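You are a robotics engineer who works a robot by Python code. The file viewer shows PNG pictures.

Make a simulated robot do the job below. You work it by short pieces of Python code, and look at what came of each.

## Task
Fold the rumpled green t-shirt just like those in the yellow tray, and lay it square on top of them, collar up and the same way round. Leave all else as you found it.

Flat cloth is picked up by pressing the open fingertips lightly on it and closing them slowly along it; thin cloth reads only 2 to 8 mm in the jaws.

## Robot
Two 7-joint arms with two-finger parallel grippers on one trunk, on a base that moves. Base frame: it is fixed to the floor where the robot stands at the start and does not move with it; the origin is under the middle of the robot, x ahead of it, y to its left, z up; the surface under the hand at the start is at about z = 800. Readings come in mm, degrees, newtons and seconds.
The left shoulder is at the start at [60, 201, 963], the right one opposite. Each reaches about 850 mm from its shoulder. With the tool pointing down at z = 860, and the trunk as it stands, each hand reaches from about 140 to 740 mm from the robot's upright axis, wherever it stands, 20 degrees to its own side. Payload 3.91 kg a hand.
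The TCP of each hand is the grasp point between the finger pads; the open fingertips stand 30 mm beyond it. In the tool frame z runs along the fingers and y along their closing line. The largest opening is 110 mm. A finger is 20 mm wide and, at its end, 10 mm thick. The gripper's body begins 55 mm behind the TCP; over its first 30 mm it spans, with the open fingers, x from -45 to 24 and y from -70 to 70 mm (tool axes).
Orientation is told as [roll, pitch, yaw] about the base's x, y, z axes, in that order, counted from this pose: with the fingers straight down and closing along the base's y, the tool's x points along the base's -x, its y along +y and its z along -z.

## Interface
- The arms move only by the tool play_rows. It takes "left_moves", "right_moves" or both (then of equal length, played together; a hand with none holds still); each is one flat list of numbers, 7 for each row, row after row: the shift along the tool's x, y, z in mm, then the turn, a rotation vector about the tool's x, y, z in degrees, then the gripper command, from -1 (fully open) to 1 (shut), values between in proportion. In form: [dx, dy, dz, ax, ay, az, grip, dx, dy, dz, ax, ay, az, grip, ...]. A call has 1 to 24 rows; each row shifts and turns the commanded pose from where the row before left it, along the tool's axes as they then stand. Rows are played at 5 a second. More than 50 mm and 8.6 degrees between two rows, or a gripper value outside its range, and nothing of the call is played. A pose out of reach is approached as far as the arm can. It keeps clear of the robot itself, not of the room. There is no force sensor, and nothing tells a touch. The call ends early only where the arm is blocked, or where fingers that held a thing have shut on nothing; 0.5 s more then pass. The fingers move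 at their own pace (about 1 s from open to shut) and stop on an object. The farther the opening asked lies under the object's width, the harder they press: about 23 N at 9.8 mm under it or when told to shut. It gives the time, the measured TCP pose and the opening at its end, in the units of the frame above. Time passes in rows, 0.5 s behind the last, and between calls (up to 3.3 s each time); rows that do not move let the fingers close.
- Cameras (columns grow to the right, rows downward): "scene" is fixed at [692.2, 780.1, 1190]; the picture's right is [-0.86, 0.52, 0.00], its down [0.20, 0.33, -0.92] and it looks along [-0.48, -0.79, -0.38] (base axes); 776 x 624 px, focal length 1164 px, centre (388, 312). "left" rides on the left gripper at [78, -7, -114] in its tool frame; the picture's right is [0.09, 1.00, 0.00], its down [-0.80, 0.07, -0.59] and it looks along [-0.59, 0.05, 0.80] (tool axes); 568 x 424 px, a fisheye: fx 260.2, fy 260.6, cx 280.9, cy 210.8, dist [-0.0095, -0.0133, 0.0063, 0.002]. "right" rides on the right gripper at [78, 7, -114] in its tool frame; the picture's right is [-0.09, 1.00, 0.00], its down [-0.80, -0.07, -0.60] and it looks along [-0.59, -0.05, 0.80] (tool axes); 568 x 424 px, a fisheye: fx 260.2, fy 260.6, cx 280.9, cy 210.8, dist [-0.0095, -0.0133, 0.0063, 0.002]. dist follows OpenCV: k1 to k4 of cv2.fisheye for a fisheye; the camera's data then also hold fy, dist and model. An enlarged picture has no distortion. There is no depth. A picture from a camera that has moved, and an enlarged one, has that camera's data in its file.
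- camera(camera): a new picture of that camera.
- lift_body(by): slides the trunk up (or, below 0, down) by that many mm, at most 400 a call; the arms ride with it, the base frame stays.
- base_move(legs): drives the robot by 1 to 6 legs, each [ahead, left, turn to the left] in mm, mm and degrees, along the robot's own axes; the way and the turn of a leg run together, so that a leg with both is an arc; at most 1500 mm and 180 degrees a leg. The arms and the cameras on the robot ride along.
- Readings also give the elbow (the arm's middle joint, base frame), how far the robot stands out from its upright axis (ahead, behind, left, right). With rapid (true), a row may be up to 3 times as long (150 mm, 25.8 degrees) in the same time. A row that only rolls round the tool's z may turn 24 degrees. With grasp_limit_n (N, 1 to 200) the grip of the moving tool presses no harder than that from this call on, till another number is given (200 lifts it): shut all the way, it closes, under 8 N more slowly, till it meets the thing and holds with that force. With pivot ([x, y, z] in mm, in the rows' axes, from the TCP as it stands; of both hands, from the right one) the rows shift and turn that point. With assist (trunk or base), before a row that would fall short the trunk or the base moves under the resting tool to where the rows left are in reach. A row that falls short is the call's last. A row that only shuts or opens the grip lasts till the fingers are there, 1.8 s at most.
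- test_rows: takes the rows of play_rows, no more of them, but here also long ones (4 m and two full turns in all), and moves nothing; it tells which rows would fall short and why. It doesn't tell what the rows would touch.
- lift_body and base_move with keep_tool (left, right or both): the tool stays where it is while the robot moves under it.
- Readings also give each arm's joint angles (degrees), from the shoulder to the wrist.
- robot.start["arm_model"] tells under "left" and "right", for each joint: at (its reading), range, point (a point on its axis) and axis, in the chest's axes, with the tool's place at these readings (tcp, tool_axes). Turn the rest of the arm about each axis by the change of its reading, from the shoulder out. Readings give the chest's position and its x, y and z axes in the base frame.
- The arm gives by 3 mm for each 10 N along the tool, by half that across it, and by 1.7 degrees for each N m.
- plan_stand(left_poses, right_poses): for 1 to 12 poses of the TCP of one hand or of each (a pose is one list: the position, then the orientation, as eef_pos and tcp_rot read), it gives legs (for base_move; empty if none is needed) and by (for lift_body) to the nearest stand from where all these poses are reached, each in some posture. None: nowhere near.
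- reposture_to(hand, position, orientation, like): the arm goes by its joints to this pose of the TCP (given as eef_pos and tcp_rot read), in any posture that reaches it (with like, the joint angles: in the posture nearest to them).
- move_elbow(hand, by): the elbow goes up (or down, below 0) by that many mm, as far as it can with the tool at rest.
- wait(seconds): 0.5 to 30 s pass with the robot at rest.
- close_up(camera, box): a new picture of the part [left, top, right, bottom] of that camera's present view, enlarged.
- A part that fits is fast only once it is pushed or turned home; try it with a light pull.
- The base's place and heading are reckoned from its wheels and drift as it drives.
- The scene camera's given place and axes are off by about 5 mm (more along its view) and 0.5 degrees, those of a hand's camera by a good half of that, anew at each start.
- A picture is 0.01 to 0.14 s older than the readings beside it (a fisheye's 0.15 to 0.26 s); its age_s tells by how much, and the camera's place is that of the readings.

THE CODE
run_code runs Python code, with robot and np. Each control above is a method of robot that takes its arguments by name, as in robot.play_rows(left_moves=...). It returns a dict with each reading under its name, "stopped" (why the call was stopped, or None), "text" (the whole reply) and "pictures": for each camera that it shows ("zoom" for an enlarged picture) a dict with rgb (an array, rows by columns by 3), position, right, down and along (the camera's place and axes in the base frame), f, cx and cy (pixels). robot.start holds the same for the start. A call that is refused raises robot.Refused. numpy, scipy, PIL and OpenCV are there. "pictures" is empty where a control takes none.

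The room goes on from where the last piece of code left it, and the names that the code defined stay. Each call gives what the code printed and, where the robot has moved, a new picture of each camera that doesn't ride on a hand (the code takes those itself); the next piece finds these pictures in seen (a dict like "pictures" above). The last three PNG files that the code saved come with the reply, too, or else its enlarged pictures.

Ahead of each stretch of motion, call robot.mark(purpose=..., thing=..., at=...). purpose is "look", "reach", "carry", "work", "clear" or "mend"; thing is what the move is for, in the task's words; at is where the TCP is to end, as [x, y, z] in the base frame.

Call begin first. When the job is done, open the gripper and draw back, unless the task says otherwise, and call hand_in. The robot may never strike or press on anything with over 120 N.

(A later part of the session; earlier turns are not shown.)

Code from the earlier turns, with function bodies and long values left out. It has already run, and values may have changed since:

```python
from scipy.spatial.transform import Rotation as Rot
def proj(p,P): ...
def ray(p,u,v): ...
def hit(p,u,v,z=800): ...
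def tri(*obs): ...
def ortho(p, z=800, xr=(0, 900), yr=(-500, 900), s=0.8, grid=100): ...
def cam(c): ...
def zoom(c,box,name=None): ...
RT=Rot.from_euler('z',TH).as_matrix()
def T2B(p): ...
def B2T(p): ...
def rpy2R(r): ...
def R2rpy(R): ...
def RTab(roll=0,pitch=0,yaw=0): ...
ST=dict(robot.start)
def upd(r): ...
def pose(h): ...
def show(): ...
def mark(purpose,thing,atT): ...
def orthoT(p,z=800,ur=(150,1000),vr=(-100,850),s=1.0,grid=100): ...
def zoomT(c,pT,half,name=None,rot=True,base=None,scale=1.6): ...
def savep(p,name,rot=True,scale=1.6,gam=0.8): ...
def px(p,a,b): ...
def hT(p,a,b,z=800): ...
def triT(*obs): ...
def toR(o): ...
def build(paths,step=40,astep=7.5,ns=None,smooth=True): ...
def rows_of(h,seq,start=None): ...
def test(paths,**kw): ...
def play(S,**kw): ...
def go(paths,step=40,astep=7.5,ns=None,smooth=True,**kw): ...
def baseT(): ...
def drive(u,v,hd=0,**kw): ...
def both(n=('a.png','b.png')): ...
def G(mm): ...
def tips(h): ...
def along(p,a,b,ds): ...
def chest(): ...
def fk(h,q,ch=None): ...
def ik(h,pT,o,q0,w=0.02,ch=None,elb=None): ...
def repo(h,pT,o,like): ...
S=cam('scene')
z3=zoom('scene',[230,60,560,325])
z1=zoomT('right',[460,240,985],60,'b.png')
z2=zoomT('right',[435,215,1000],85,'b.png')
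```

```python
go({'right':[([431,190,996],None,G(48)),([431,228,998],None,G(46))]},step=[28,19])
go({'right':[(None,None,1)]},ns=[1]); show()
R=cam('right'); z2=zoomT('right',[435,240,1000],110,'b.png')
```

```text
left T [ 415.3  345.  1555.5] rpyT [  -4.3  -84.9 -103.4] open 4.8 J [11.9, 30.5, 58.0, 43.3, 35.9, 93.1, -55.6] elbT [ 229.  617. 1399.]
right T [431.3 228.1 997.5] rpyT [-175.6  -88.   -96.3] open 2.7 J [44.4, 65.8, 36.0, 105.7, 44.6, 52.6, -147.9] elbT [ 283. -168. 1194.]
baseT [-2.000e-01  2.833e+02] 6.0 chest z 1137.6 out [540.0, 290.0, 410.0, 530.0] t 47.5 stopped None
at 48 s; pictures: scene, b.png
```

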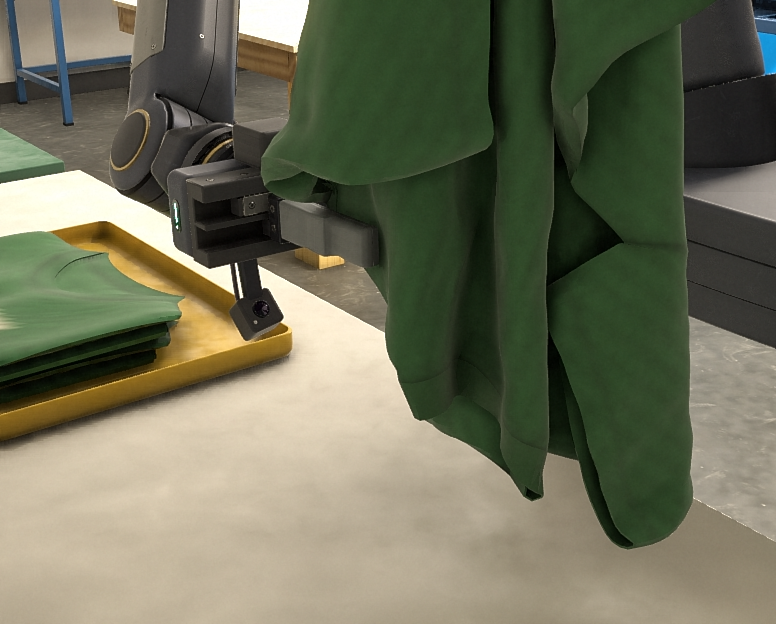

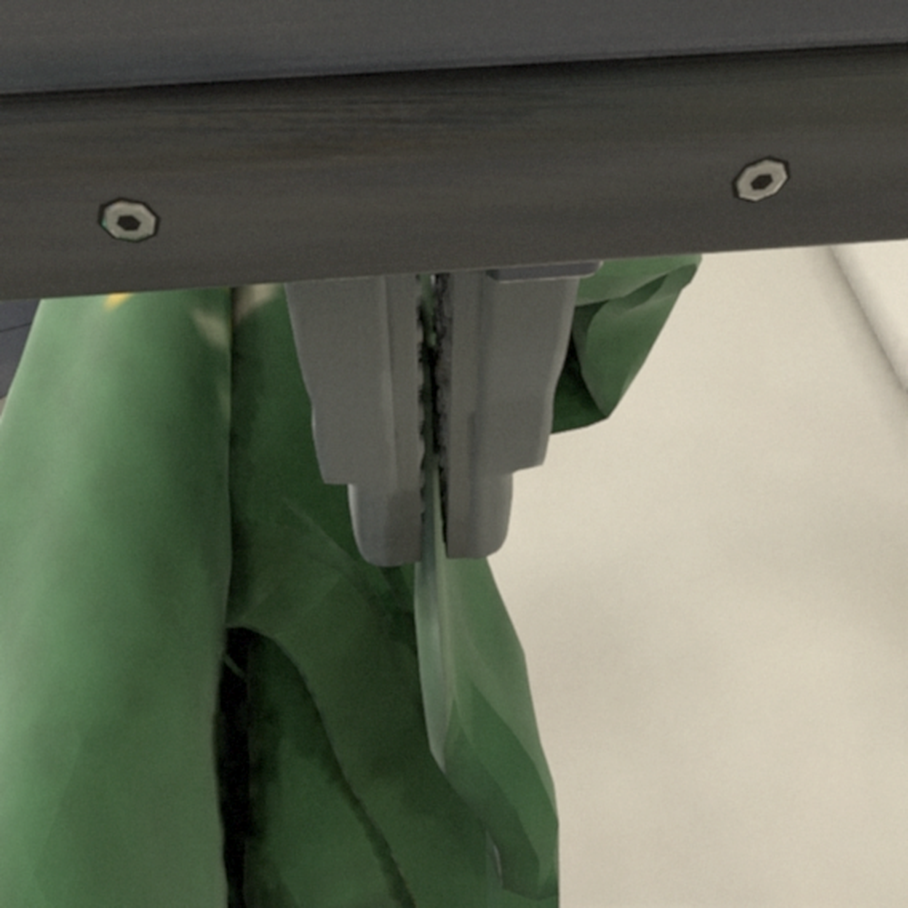

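```python
def ori(h,phi,inw=0,yaw=0):
    s=1 if h=='left' else -1
    return RT@Rot.from_euler('z',yaw,degrees=True).as_matrix()@Rot.from_euler('y',-phi,degrees=True).as_matrix()@rpy2R([0,-inw,-90*s])
def trace(P,every=3,**kw):
    S=build(P,**kw)
    for h in S:
        q=ST[h+'_joint angles']; print(h)
        for i,(p,R,g) in enumerate(S[h]):
            q,e,el=ik(h,B2T(p),R,q)
            if i%every==every-1 or i==len(S[h])-1: print('  ',B2T(p).round(),q.round().astype(int),e,el)
P={'left':[([460,470,1560],ori('left',50,55)),([540,610,1470],ori('left',45,25))],
   'right':[([480,120,1250],ori('right',30,60)),([540,55,1470],ori('right',45,25))]}
trace(P); r=test(P)
```

```text
left
   [ 429.  384. 1557.] [ 12  26  54  37  26  97 -66] 0.0 [ 209.  617. 1411.]
   [ 442.  423. 1559.] [ 17  20  52  37  19  94 -81] 0.0 [ 175.  624. 1424.]
   [ 460.  470. 1560.] [ 28  13  51  43  18  86 -99] 0.0 [ 131.  629. 1435.]
   [ 496.  536. 1526.] [  25   16   45   37    5   90 -100] 0.0 [ 146.  631. 1430.]
   [ 540.  610. 1470.] [  26   19   39   37   -6   86 -104] 0.0 [ 160.  638. 1422.]
right
   [ 446.  192. 1079.] [  45   46   40  109   44   52 -143] 0.0 [ 235. -162. 1299.]
   [ 461.  155. 1160.] [  46   28   43  106   42   56 -136] 0.0 [ 176. -130. 1378.]
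   [ 480.  120. 1250.] [  45   16   43   95   36   63 -128] 0.0 [ 130.  -93. 1421.]
   [ 508.   87. 1357.] [  37    8   42   78   20   65 -110] 0.0 [ 104.  -63. 1441.]
   [ 540.   55. 1470.] [ 17  14  39  50 -11  76 -92] 0.0 [ 145.  -55. 1436.]
15 rows; every row is in reach
at 48 s; pictures: scene
```

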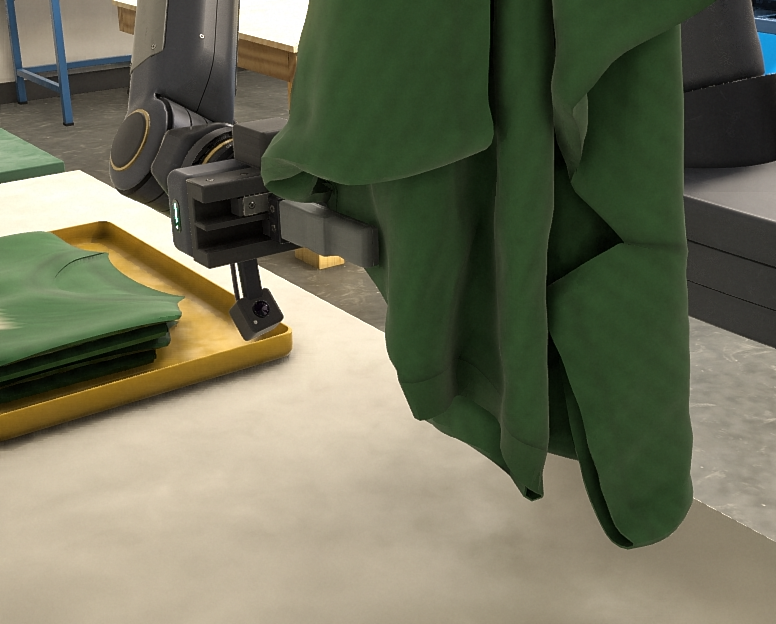

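```python
P={'left':[([490,470,1550],ori('left',55,55)),([570,610,1470],ori('left',52,25))],
   'right':[([530,120,1250],ori('right',30,60)),([570,55,1470],ori('right',52,25))]}
r=test(P)
if 'every row' in r['text']:
    mark('work','rumpled green t-shirt',[570,55,1470])
    go(P,step=35); upd(robot.wait(seconds=1)); show()
    L,R=both()
```

```text
16 rows; every row is in reach
left T [ 571.3  608.5 1469.3] rpyT [  55.1  -15.2 -110.3] open 4.8 J [27.0, 19.6, 38.2, 40.0, -2.8, 76.4, -107.9] elbT [ 162.  642. 1419.]
right T [ 572.    56.2 1469.6] rpyT [-54.7 -15.2 110. ] open 2.7 J [13.2, 15.1, 31.7, 51.8, -7.1, 66.8, -97.0] elbT [ 148.  -50. 1437.]
baseT [-2.000e-01  2.833e+02] 6.0 chest z 1137.6 out [600.0, 290.0, 470.0, 400.0] t 53.6 stopped None
at 54 s; pictures: scene, a.png, b.png
```

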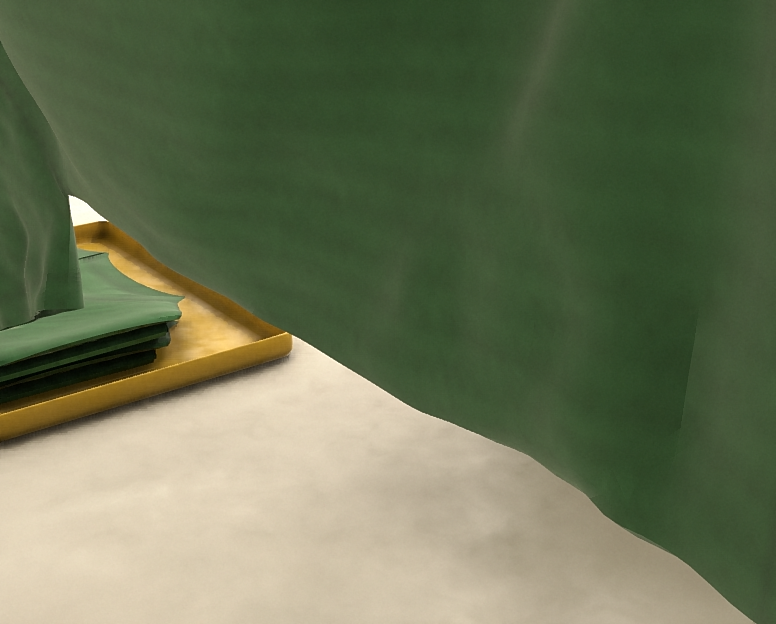

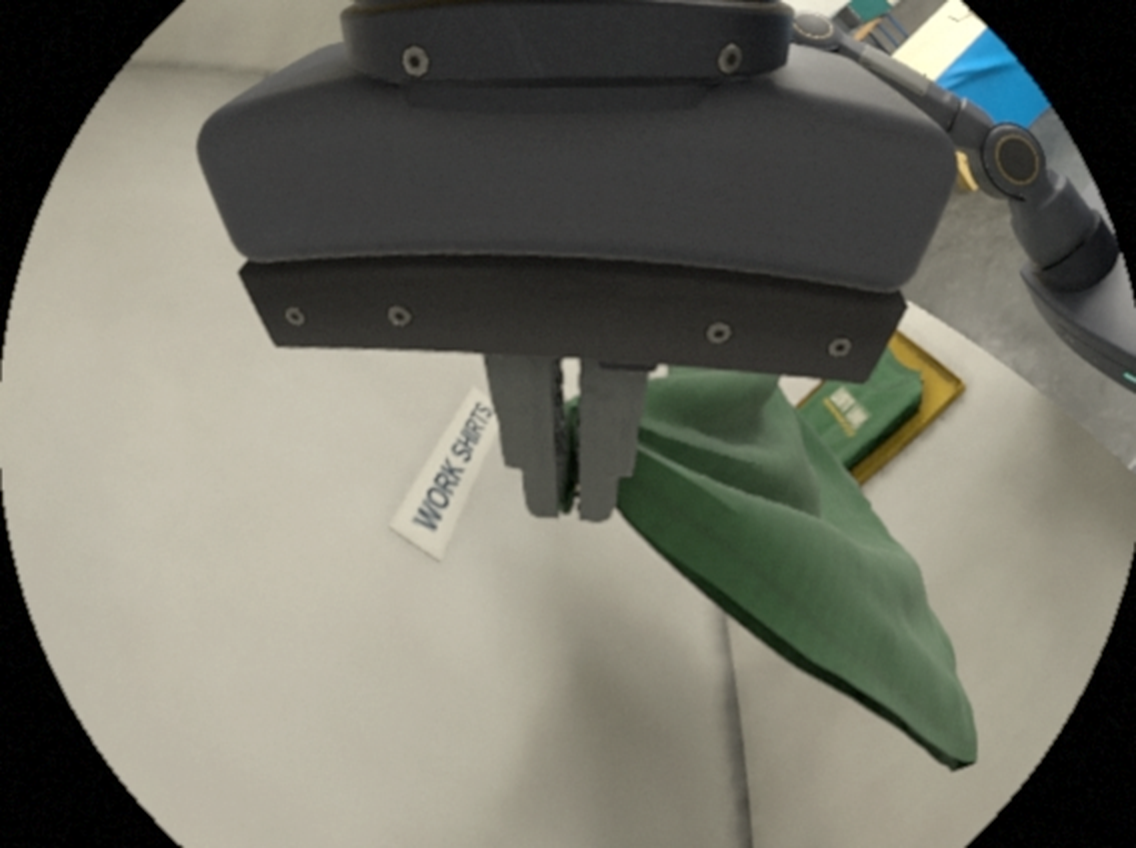

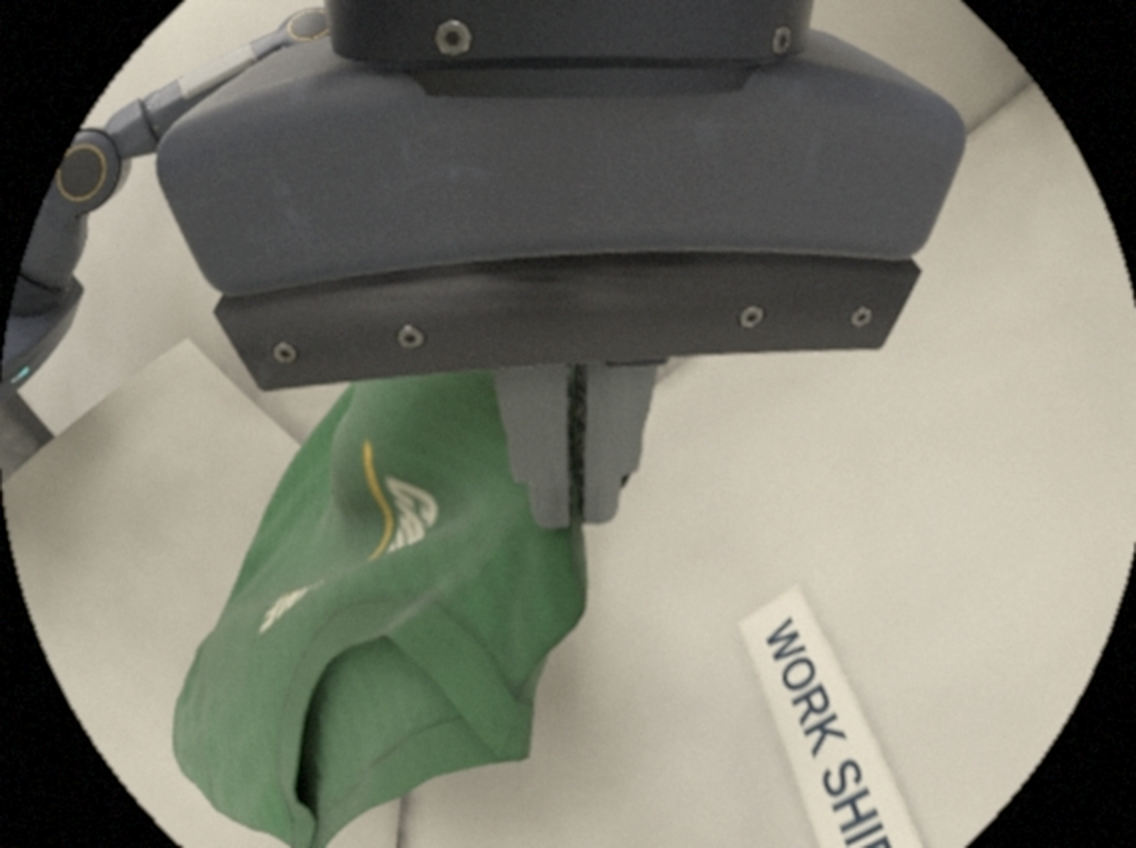

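```python
S=cam('scene')
def onU(p,a,b,u):
    q,x,y=px(p,a,b); d=B2T(ray(q,x,y)); o=B2T(q['position']); return (o+d*(u-o[0])/d[0]).round()
for ab in[(755,622),(600,505),(420,410),(290,333),(110,220),(70,195),(82,308),(0,328)]: print(ab,onU(S,*ab,570),onU(S,*ab,600))
print('hem corner',triT((L,960*1,768)) if 0 else along(L,960,768,[450,500,550,600]))
z1=zoom('left',[130,60,330,260]); savep(z1,'a.png')
z2=zoom('right',[250,0,500,250]); savep(z2,'b.png')
```

```text
(755, 622) [ 570.  579. 1022.] [ 600.  598. 1047.]
(600, 505) [ 570.  531. 1029.] [ 600.  556. 1053.]
(420, 410) [ 570.  456. 1026.] [ 600.  493. 1050.]
(290, 333) [ 570.  383. 1026.] [ 600.  431. 1051.]
(110, 220) [ 570.  236. 1030.] [ 600.  306. 1054.]
(70, 195) [ 570.  192. 1031.] [ 600.  269. 1055.]
(82, 308) [570. 192. 973.] [ 600.  268. 1006.]
(0, 328) [570.  60. 917.] [600. 156. 958.]
hem corner [array([ 593.,  612., 1079.]), array([ 602.,  599., 1031.]), array([611., 587., 984.]), array([620., 574., 936.])]
at 55 s; pictures: a.png, b.png
```

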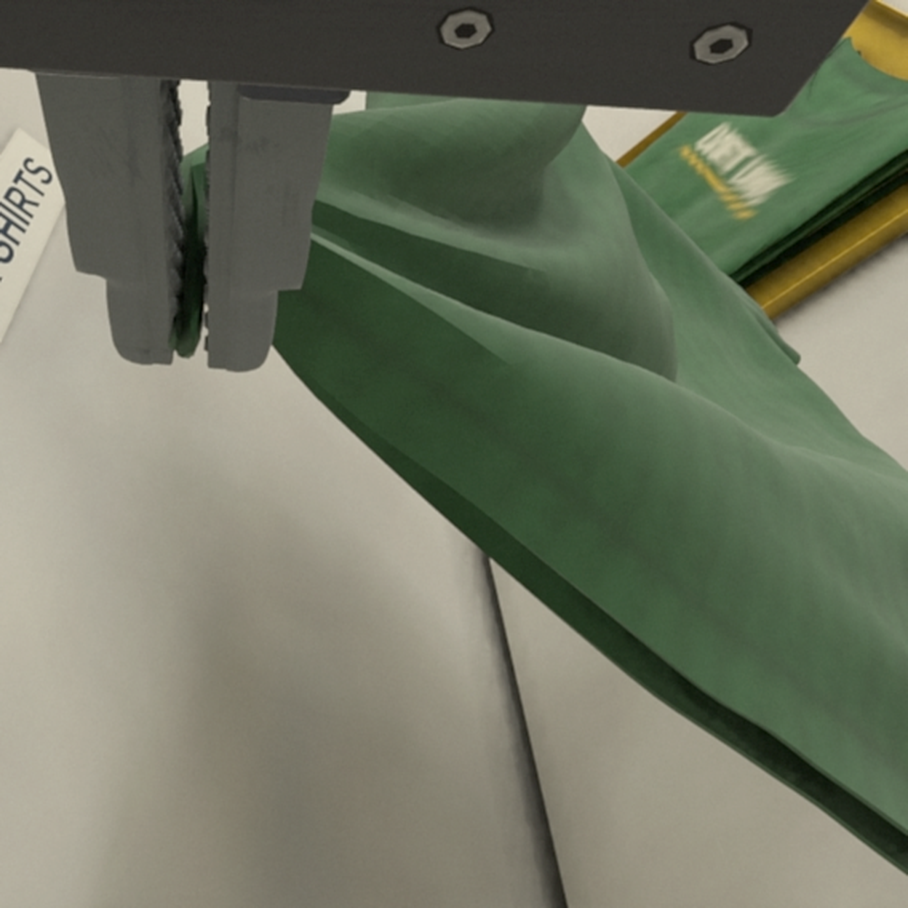

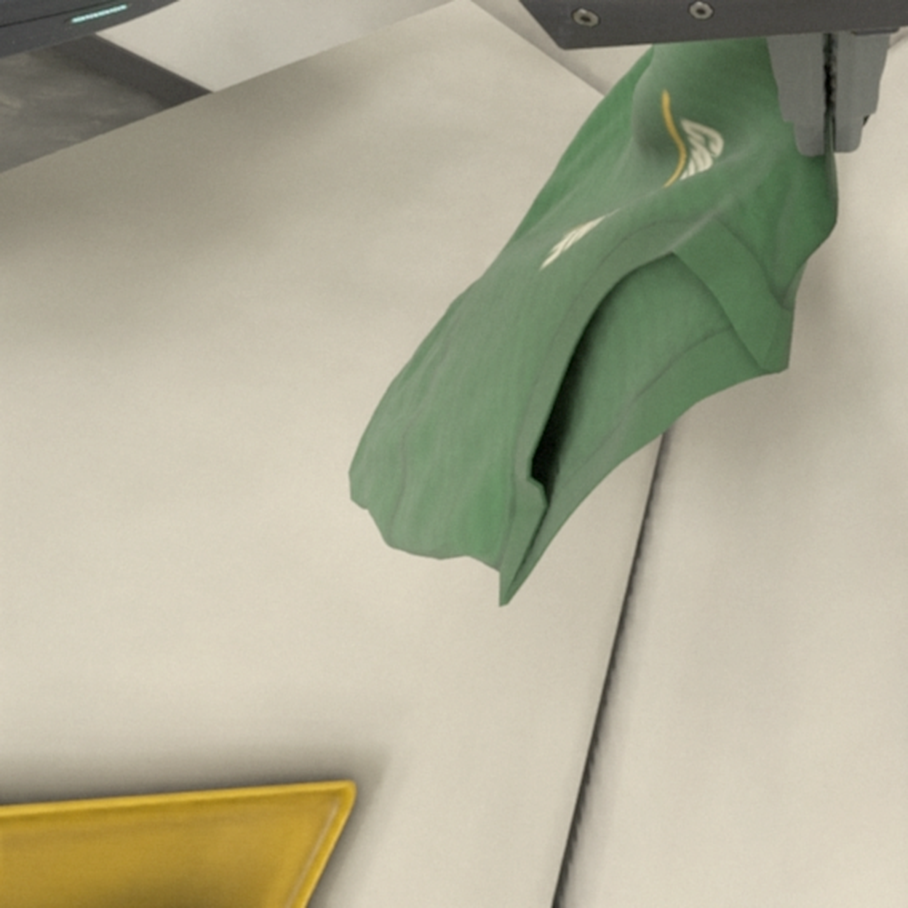

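```python
mark('work','rumpled green t-shirt',[700,72,1440])
go({'left':[([650,600,1445],ori('left',62,8))],'right':[([650,22,1445],ori('right',62,8))]},step=25,astep=5)
drive(45,333); show()
L,R=both()
P={'left':[([860,650,1375],ori('left',88,8)),([600,650,1125],ori('left',55,8)),([340,650,870],ori('left',15,8))],
   'right':[([860,72,1375],ori('right',88,8)),([600,72,1125],ori('right',55,8)),([340,72,870],ori('right',15,8))]}
trace(P); r=test(P)
```

```text
left T [ 695.5  650.6 1445.4] rpyT [ 62.2  -3.7 -97.2] open 4.8 J [16.1, 21.5, 29.4, 49.2, -21.3, 51.3, -97.8] elbT [ 226.  674. 1422.]
right T [ 696.1   72.  1445.1] rpyT [-61.9  -3.6  97.4] open 2.7 J [6.6, 20.3, 23.6, 53.6, -25.9, 48.9, -89.6] elbT [ 225.   11. 1431.]
baseT [ 44.5 332.1] 6.3 chest z 1137.6 out [680.0, 290.0, 440.0, 400.0] t 58.8 stopped None
left
   [ 818.  650. 1406.] [  14   40   32   37  -23   30 -106] 0.0 [ 320.  673. 1361.]
   [ 855.  650. 1356.] [  18   48   37   40  -22   16 -114] 0.0 [ 345.  686. 1325.]
   [ 793.  650. 1286.] [  25   36   31   65  -20   10 -106] 0.0 [ 288.  706. 1367.]
   [ 694.  650. 1205.] [  36   24   33   91  -17    5 -105] 0.0 [ 220.  715. 1400.]
   [ 600.  650. 1125.] [  50   18   39  110  -17    2 -106] 0.0 [ 176.  719. 1412.]
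   [ 522.  650. 1049.] [  54   17   36  122  -18    2 -107] 0.0 [ 164.  718. 1415.]
   [444. 650. 972.] [  50   19   22  130  -20    0 -108] 0.0 [ 178.  721. 1410.]
   [366. 650. 896.] [  41   27    3  136  -21   -5 -113] 0.0 [ 224.  732. 1385.]
   [340. 650. 870.] [  40   32   -2  137  -20   -8 -114] 0.0 [ 245.  738. 1369.]
right
   [ 818.   72. 1405.] [  7  38  24  43 -29  26 -95] 0.0 [ 318.   15. 1378.]
   [ 855.   72. 1356.] [ 10  45  26  46 -29  10 -98] 0.0 [ 344.    8. 1348.]
   [ 793.   72. 1286.] [ 11  33  16  69 -27   6 -90] 0.0 [ 293.    0. 1390.]
   [ 694.   72. 1205.] [ 11  22   9  95 -25   0 -88] 0.0 [ 232.    0. 1424.]
   [ 600.   72. 1125.] [ 12  15   5 115 -24  -4 -88] 0.0 [1.950e+02 1.000e+00 1.438e+03]
   [ 522.   72. 1049.] [ 13  14   0 126 -24  -4 -89] 0.0 [1.910e+02 1.000e+00 1.439e+03]
   [444.  72. 972.] [ 12  19  -7 136 -24  -8 -92] 0.0 [ 2.17e+02 -1.00e+00  1.43e+03]
   [366.  72. 896.] [ 14  31 -15 142 -23 -15 -97] 0.0 [ 280.   -8. 1395.]
   [340.  72. 870.] [ 15  37 -17 142 -23 -18 -98] 0.0 [ 306.  -11. 1373.]
25 rows; every row is in reach
at 61 s; pictures: scene, a.png, b.png
```

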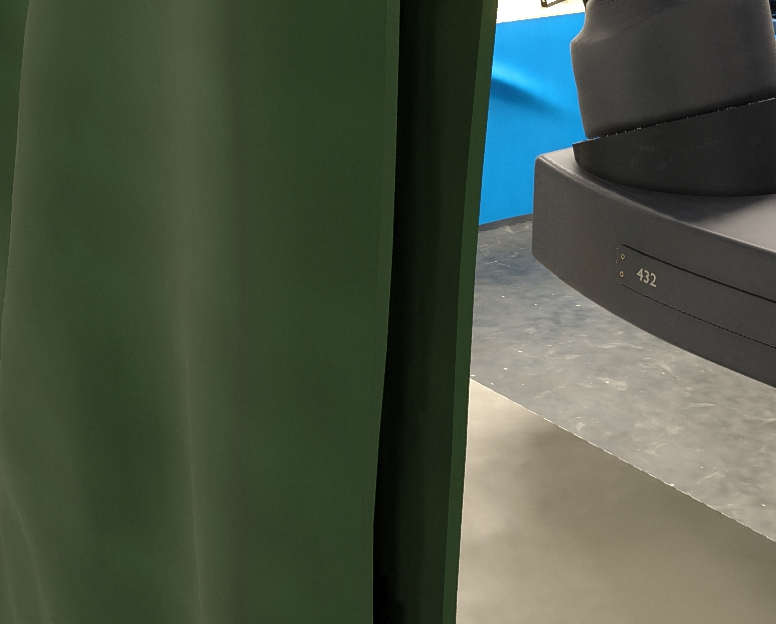

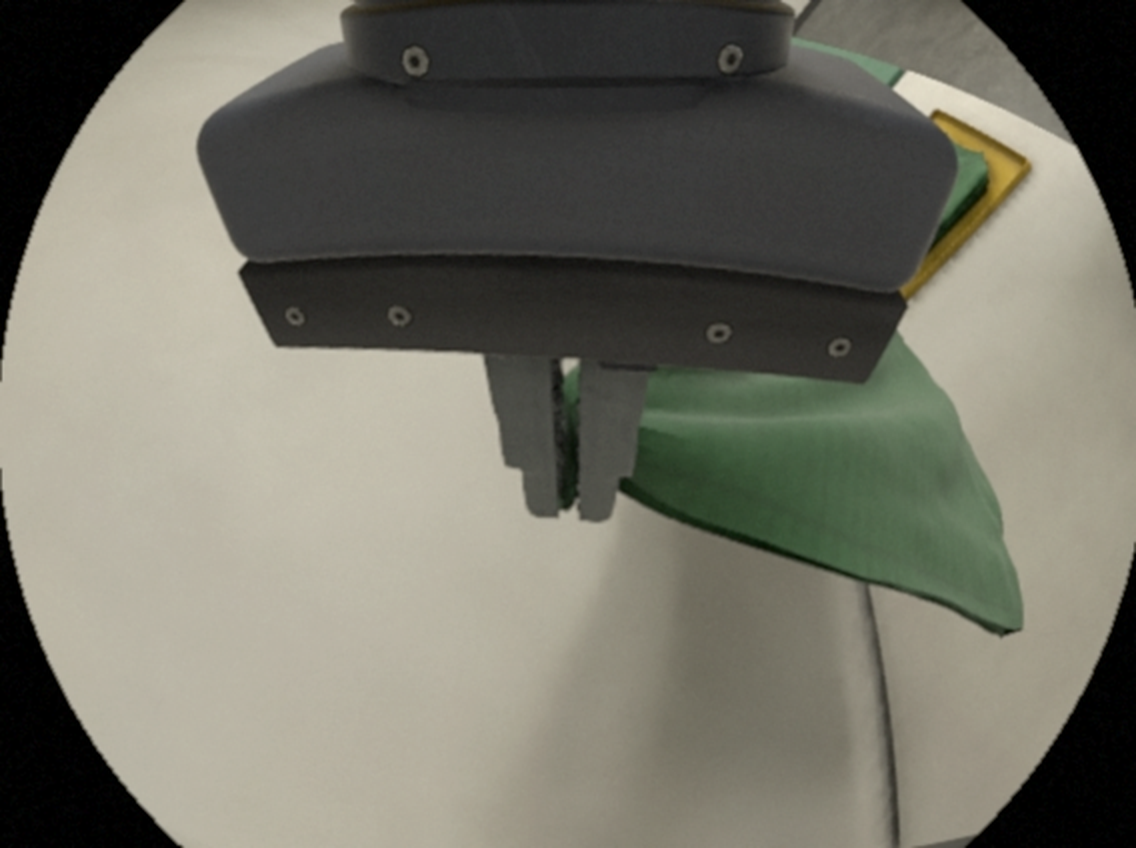

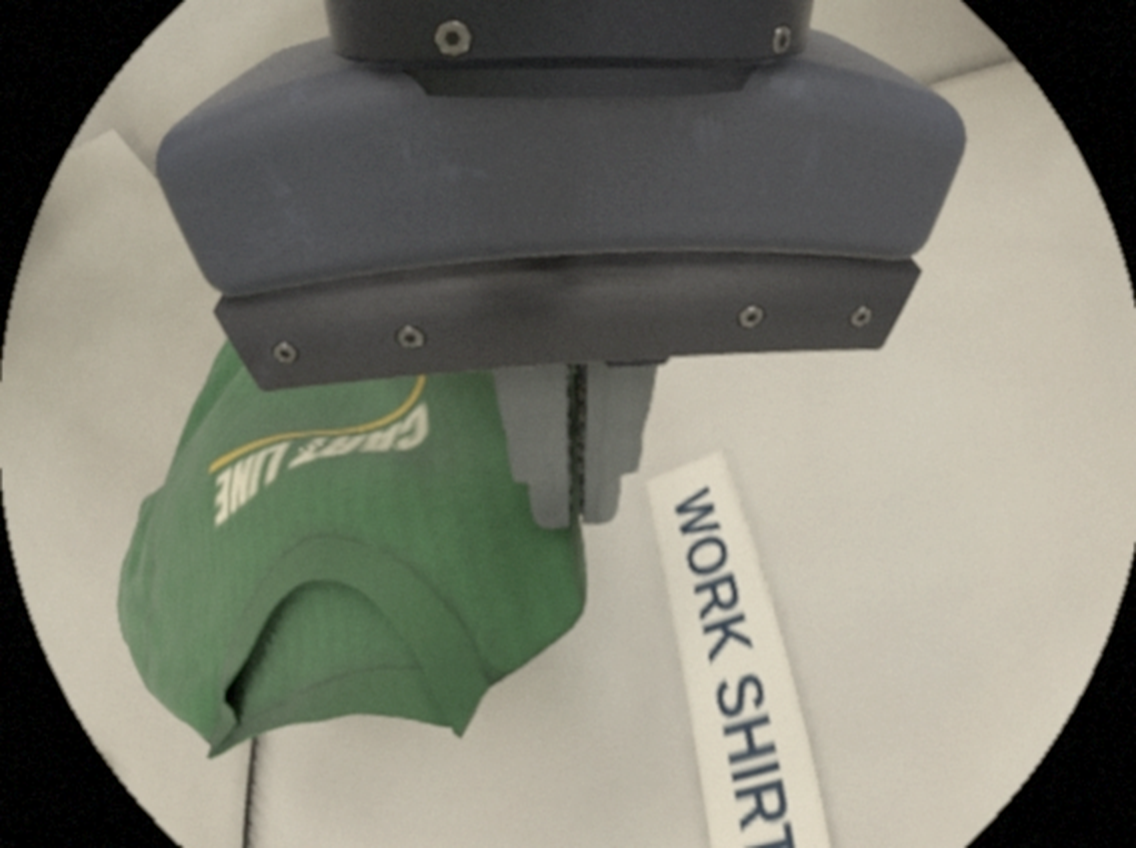

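```python
mark('work','rumpled green t-shirt',[340,68,860])
go({'left':[([868,652,1385],ori('left',88,8))],'right':[([868,68,1385],ori('right',88,8))]},step=25,astep=5)
P={'left':[([835,652,1335],ori('left',83,8)),([620,652,1130],ori('left',52,8))],
   'right':[([835,68,1335],ori('right',83,8)),([620,68,1130],ori('right',52,8))]}
go(P,step=32); show()
L,R=both()
```

```text
left T [ 620.   652.1 1129.5] rpyT [ 52.4  -5.2 -96.7] open 4.6 J [43.4, 19.7, 34.3, 104.5, -16.6, 8.0, -104.6] elbT [ 189.  717. 1410.]
right T [ 619.9   68.8 1130.9] rpyT [-52.7  -4.9  95.9] open 2.7 J [13.6, 16.9, 7.4, 108.9, -25.6, 2.2, -85.5] elbT [ 2.040e+02 -1.000e+00  1.434e+03]
baseT [ 44.3 332. ] 6.3 chest z 1137.6 out [600.0, 290.0, 450.0, 400.0] t 67.9 stopped None
at 68 s; pictures: scene, a.png, b.png
```

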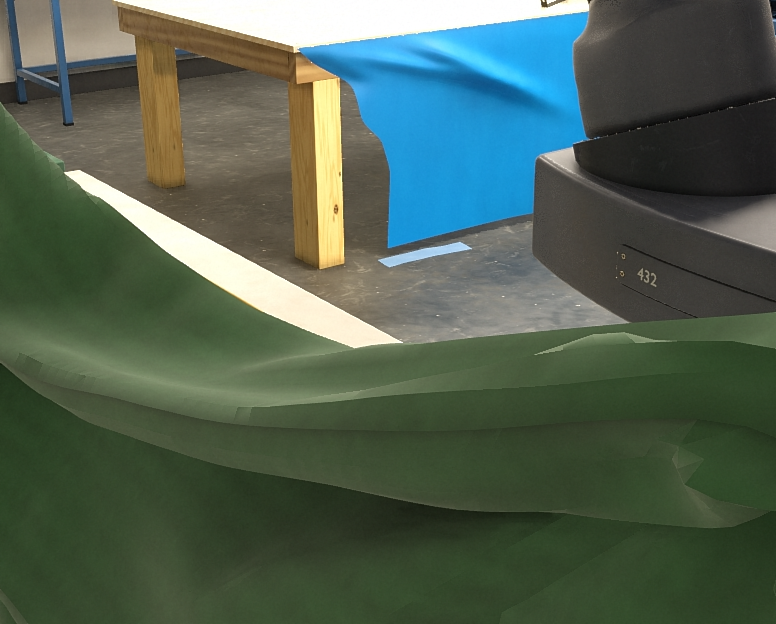

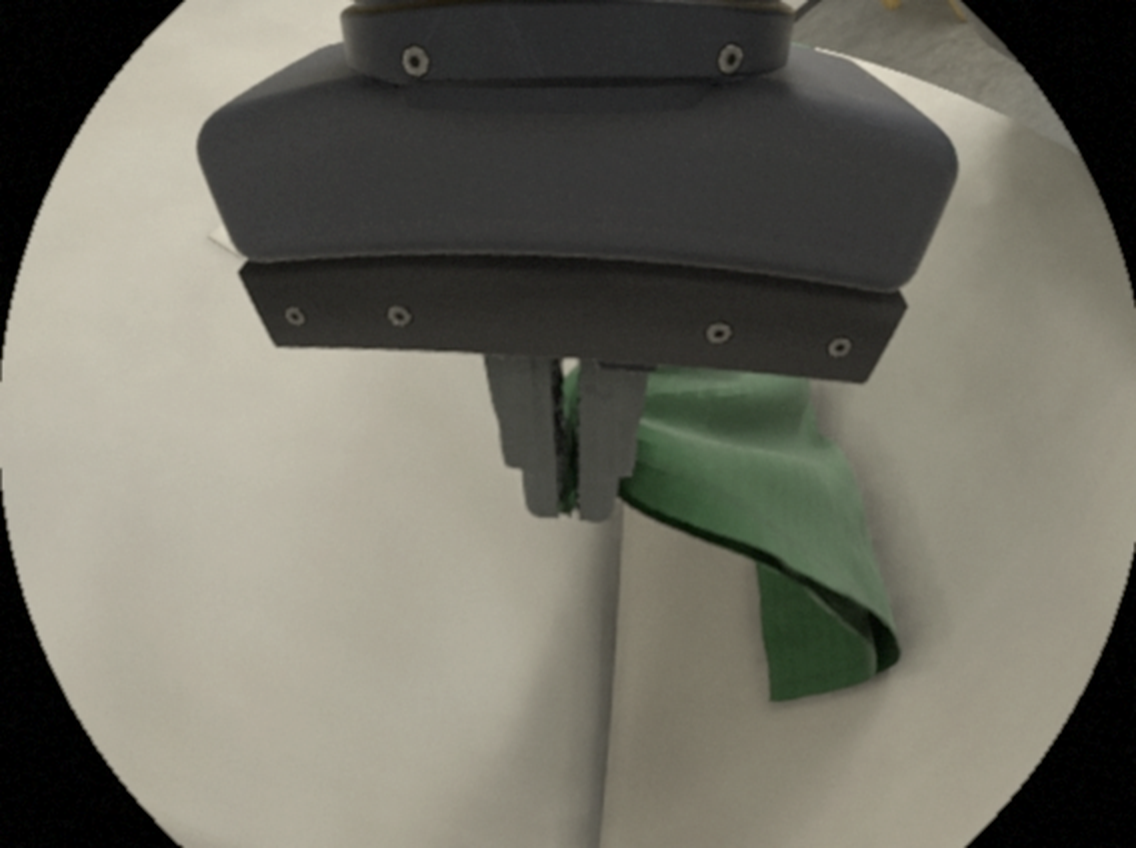

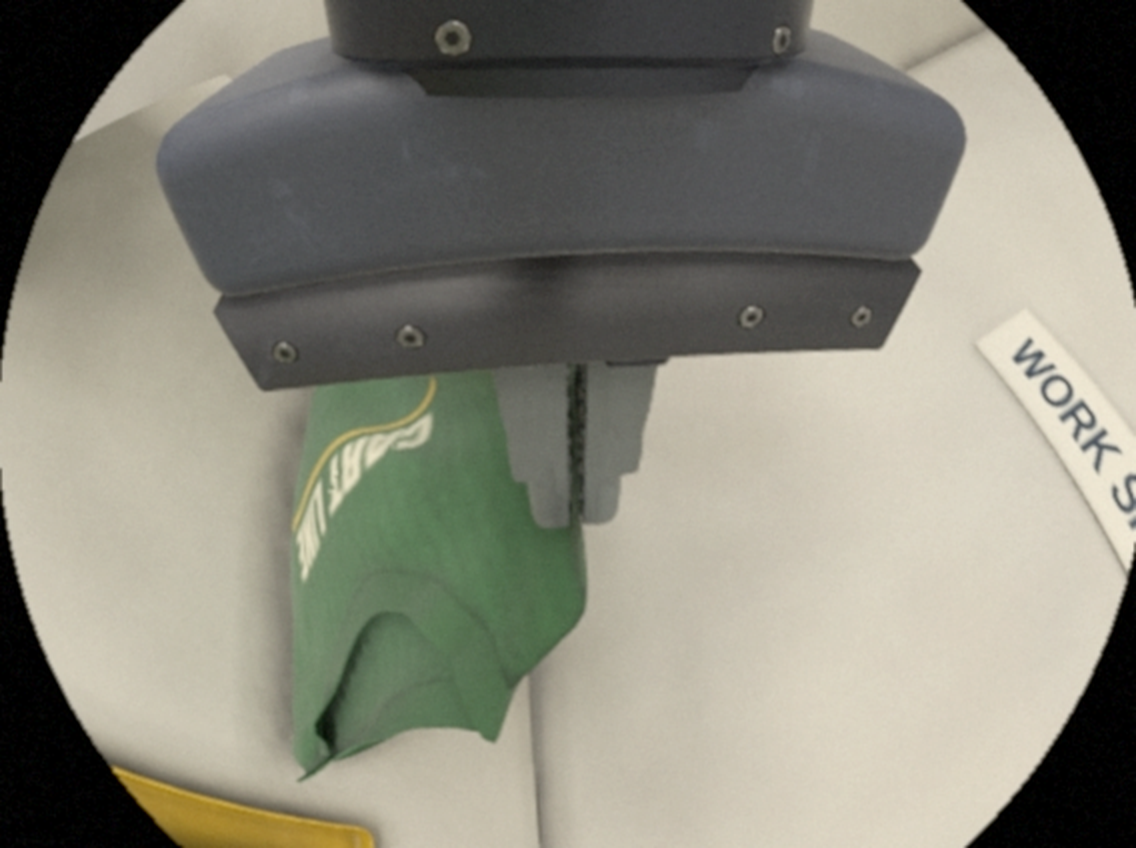

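```python
upd(robot.move_elbow(hand='left',by=35)); show()
P={'left':[([450,654,960],ori('left',32,5)),([362,654,868],ori('left',22,3))],
   'right':[([450,70,960],ori('right',32,5)),([362,70,868],ori('right',22,3))]}
trace(P); r=test(P)
```

```text
left T [ 620.2  652.2 1129.9] rpyT [ 52.4  -5.2 -96.7] open 4.6 J [18.5, 17.0, 3.5, 104.5, 45.1, 10.4, -160.8] elbT [ 201.  675. 1431.]
right T [ 620.1   68.7 1130.7] rpyT [-52.7  -4.9  95.9] open 2.7 J [13.6, 17.0, 7.3, 109.0, -25.6, 2.0, -85.5] elbT [ 2.040e+02 -1.000e+00  1.434e+03]
baseT [ 44.3 332. ] 6.3 chest z 1138.2 out [610.0, 290.0, 440.0, 400.0] t 70.7 stopped None
left
   [ 546.  653. 1057.] [  31   16   12  118   49    5 -169] 0.0 [ 188.  690. 1427.]
   [473. 654. 984.] [  49   20   26  128   43   -4 -170] 0.0 [ 184.  726. 1406.]
   [406. 654. 914.] [  59   30   28  135   34  -15 -169] 0.0 [ 192.  769. 1366.]
   [362. 654. 868.] [  64   38   26  138   28  -23 -170] 0.0 [ 200.  799. 1326.]
right
   [ 546.   69. 1057.] [  5  16  -7 122 -24  -3 -86] 0.0 [ 204.   12. 1440.]
   [473.  70. 984.] [  1  21 -18 133 -21 -11 -91] 0.0 [ 229.   21. 1435.]
   [406.  70. 914.] [  2  32 -23 140 -19 -22 -94] 0.0 [ 288.   27. 1406.]
   [362.  70. 868.] [  5  43 -25 143 -18 -32 -96] 0.0 [ 339.   27. 1364.]
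11 rows; every row is in reach
at 71 s; pictures: scene
```

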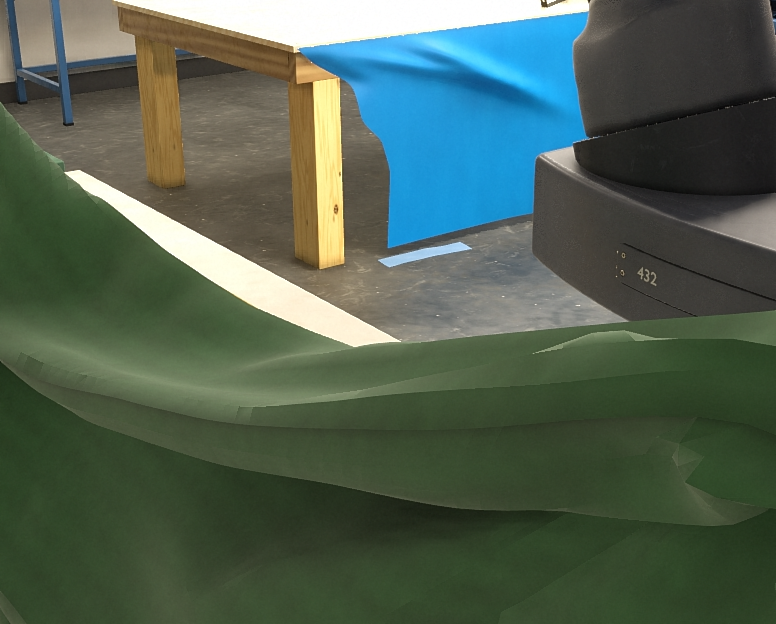

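```python
for a,b,c,d in[(20,-4,8,-8),(15,0,0,-4)]:
    P={'left':[([500,654,1010],ori('left',a,b)),([362,654,868],ori('left',c,d))]}
    trace(P,every=2,step=30)
```

```text
left
   [ 580.  653. 1090.] [  -4   17  -22  109   28   13 -140] 0.0 [ 208.  639. 1444.]
   [ 540.  654. 1050.] [ -19   21  -40  113   18   16 -127] 0.0 [ 222.  604. 1449.]
   [ 500.  654. 1010.] [ -27   28  -51  116   13   19 -119] 0.0 [ 247.  569. 1445.]
   [460. 654. 970.] [ -23   30  -48  123   14   12 -122] 0.0 [ 262.  573. 1437.]
   [421. 654. 929.] [ -16   33  -42  128   14    5 -123] 0.0 [ 284.  584. 1422.]
   [382. 654. 888.] [  -7   38  -36  133   13   -4 -123] 0.0 [ 314.  600. 1398.]
   [362. 654. 868.] [  -3   42  -33  134   12   -9 -123] 0.0 [ 331.  609. 1381.]
left
   [ 580.  653. 1090.] [  -3   18  -22  108   25   16 -137] 0.0 [ 209.  639. 1443.]
   [ 540.  654. 1050.] [ -15   21  -36  110   14   22 -124] 0.0 [ 224.  613. 1446.]
   [ 500.  654. 1010.] [ -20   26  -44  112    9   28 -117] 0.0 [ 249.  588. 1441.]
   [460. 654. 970.] [ -18   29  -43  118    9   23 -118] 0.0 [ 265.  588. 1433.]
   [421. 654. 929.] [ -14   33  -41  123    9   17 -120] 0.0 [ 288.  590. 1419.]
   [382. 654. 888.] [  -8   39  -38  127   10   10 -121] 0.0 [ 317.  596. 1396.]
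   [362. 654. 868.] [  -5   42  -36  128   10    6 -121] 0.0 [ 334.  601. 1381.]
at 71 s; pictures: none, as the robot has not moved
```

```python
print('far hem corner',hT(L,772,700,803),'collar tip',hT(R,302,778,815))
mark('work','rumpled green t-shirt',[345,70,850])
go({'left':[([500,654,1010],ori('left',15,0))],'right':[([500,70,1010],ori('right',20,5))]},step=30); show()
if B2T(ST['left_elbow'])[1]<690:
    go({'left':[([400,654,905],ori('left',3,-3)),([345,654,858],ori('left',0,-3))],'right':[([400,70,905],ori('right',8,2)),([345,70,858],ori('right',5,0))]},step=[30,22]); show()
L,R=both()
```

```text
far hem corner [765.9 634.1 803. ] collar tip [703.2   1.6 815. ]
left T [ 499.4  653.2 1009.8] rpyT [ 14.7   0.4 -89.8] open 4.4 J [-22.3, 26.8, -45.7, 111.8, 9.2, 28.1, -116.6] elbT [ 248.  583. 1441.]
right T [ 499.9   69.4 1010.3] rpyT [-19.7  -4.8  92.1] open 2.7 J [10.1, 19.5, 0.7, 117.6, -27.6, 23.1, -80.4] elbT [ 220.    4. 1430.]
baseT [ 44.3 332. ] 6.3 chest z 1137.5 out [490.0, 290.0, 420.0, 400.0] t 72.5 stopped None
left T [346.4 654.8 856.6] rpyT [  0.4   2.6 -90. ] open 4.4 J [1.0, 41.7, -32.0, 130.8, 8.2, 2.0, -122.6] elbT [ 332.  625. 1373.]
right T [345.5  71.7 857.3] rpyT [-5.2  0.4 89.8] open 2.7 J [-10.8, 46.4, -35.0, 137.5, -34.7, -10.4, -68.5] elbT [ 349.   95. 1372.]
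baseT [ 44.3 332. ] 6.3 chest z 1137.5 out [380.0, 290.0, 420.0, 360.0] t 75.6 stopped None
at 76 s; pictures: scene, a.png, b.png
```

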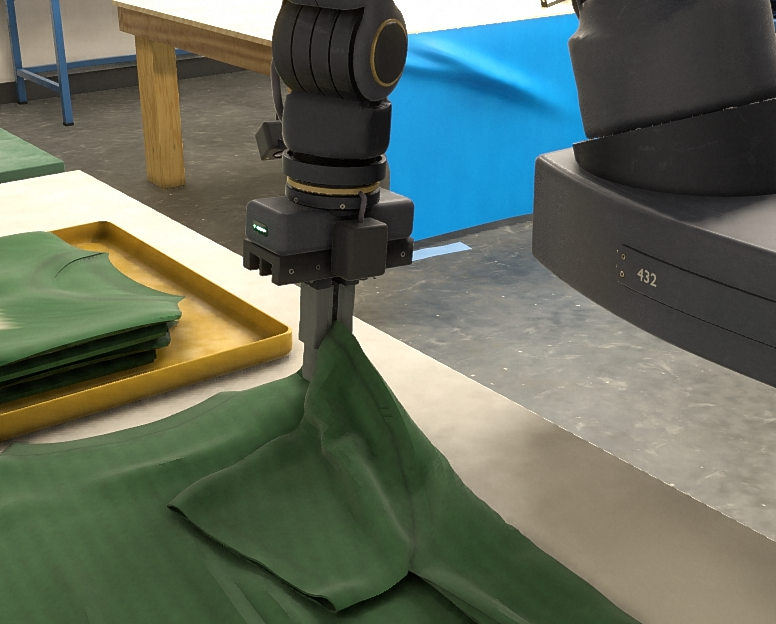

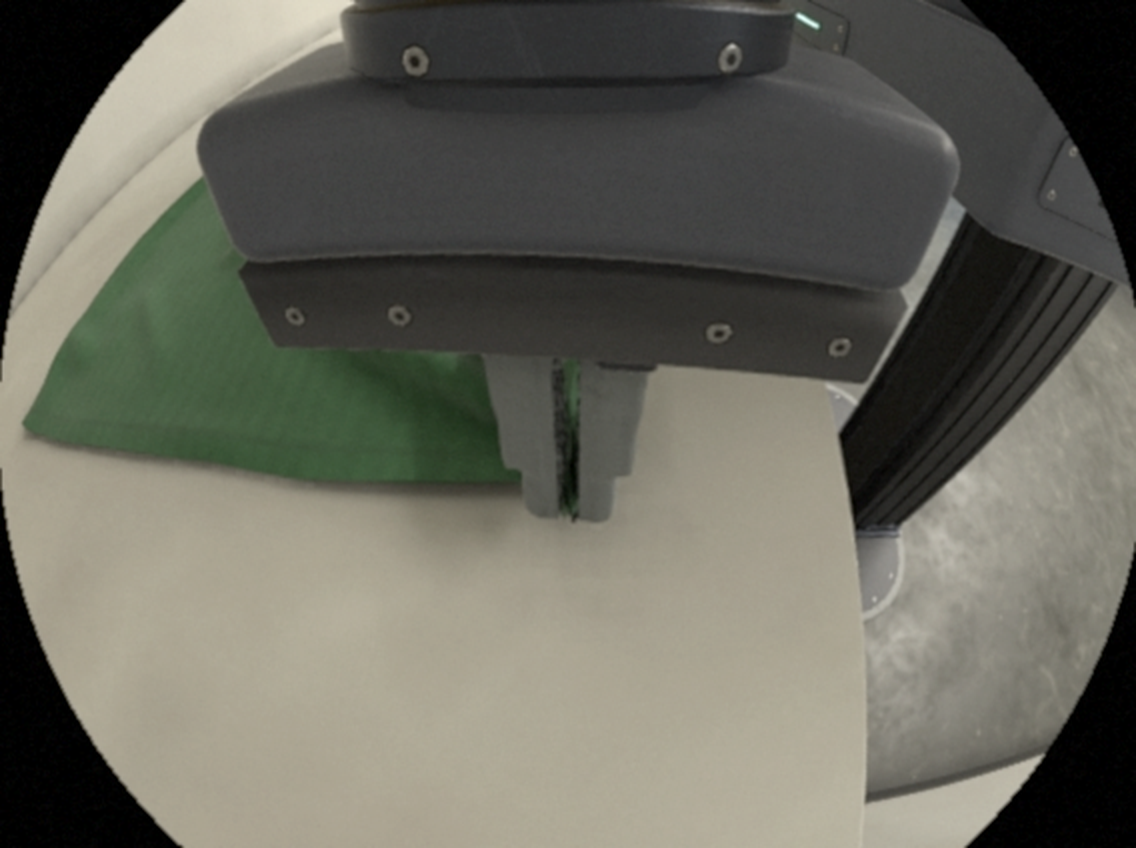

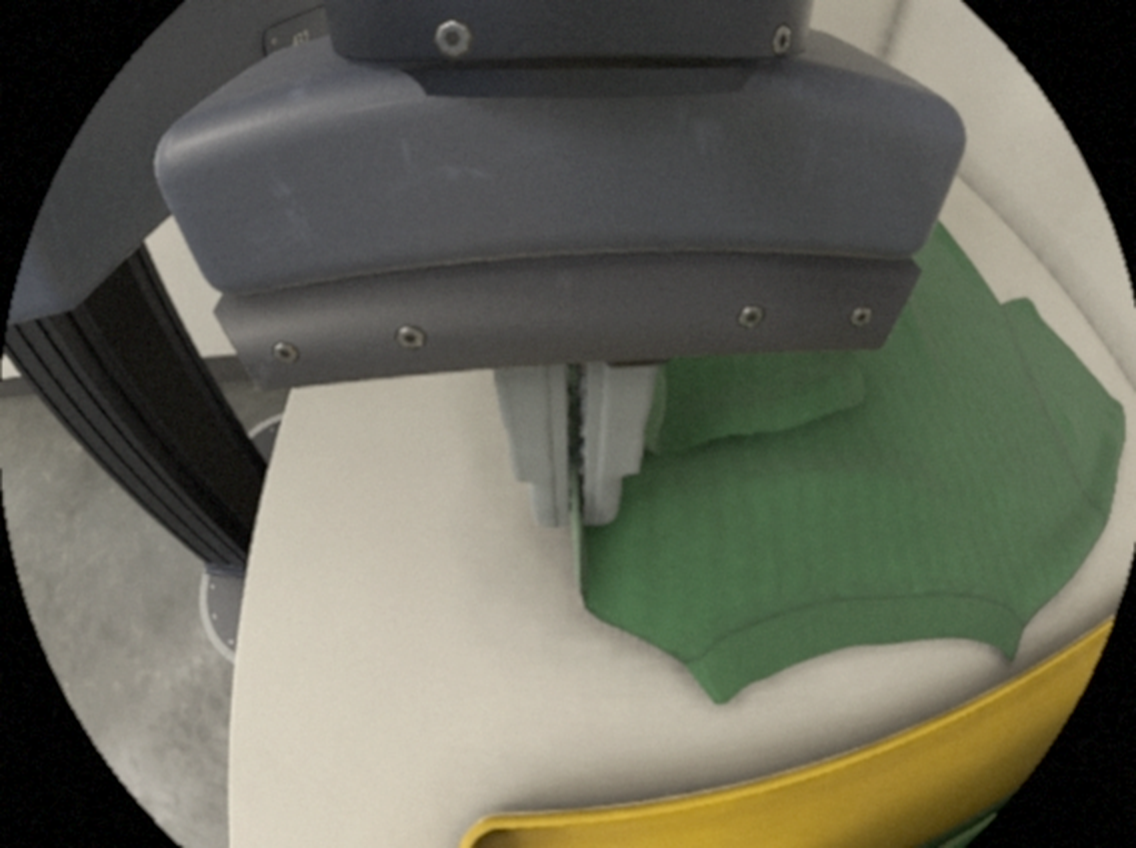

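```python
S=cam('scene')
kw=dict(z=804,ur=(200,960),vr=(-80,760),s=1.3,grid=50)
orthoT(L,**kw).save('a.png');orthoT(R,**kw).save('b.png');orthoT(S,**kw).save('c.png')
```

```text
at 76 s; pictures: a.png, b.png, c.png
```

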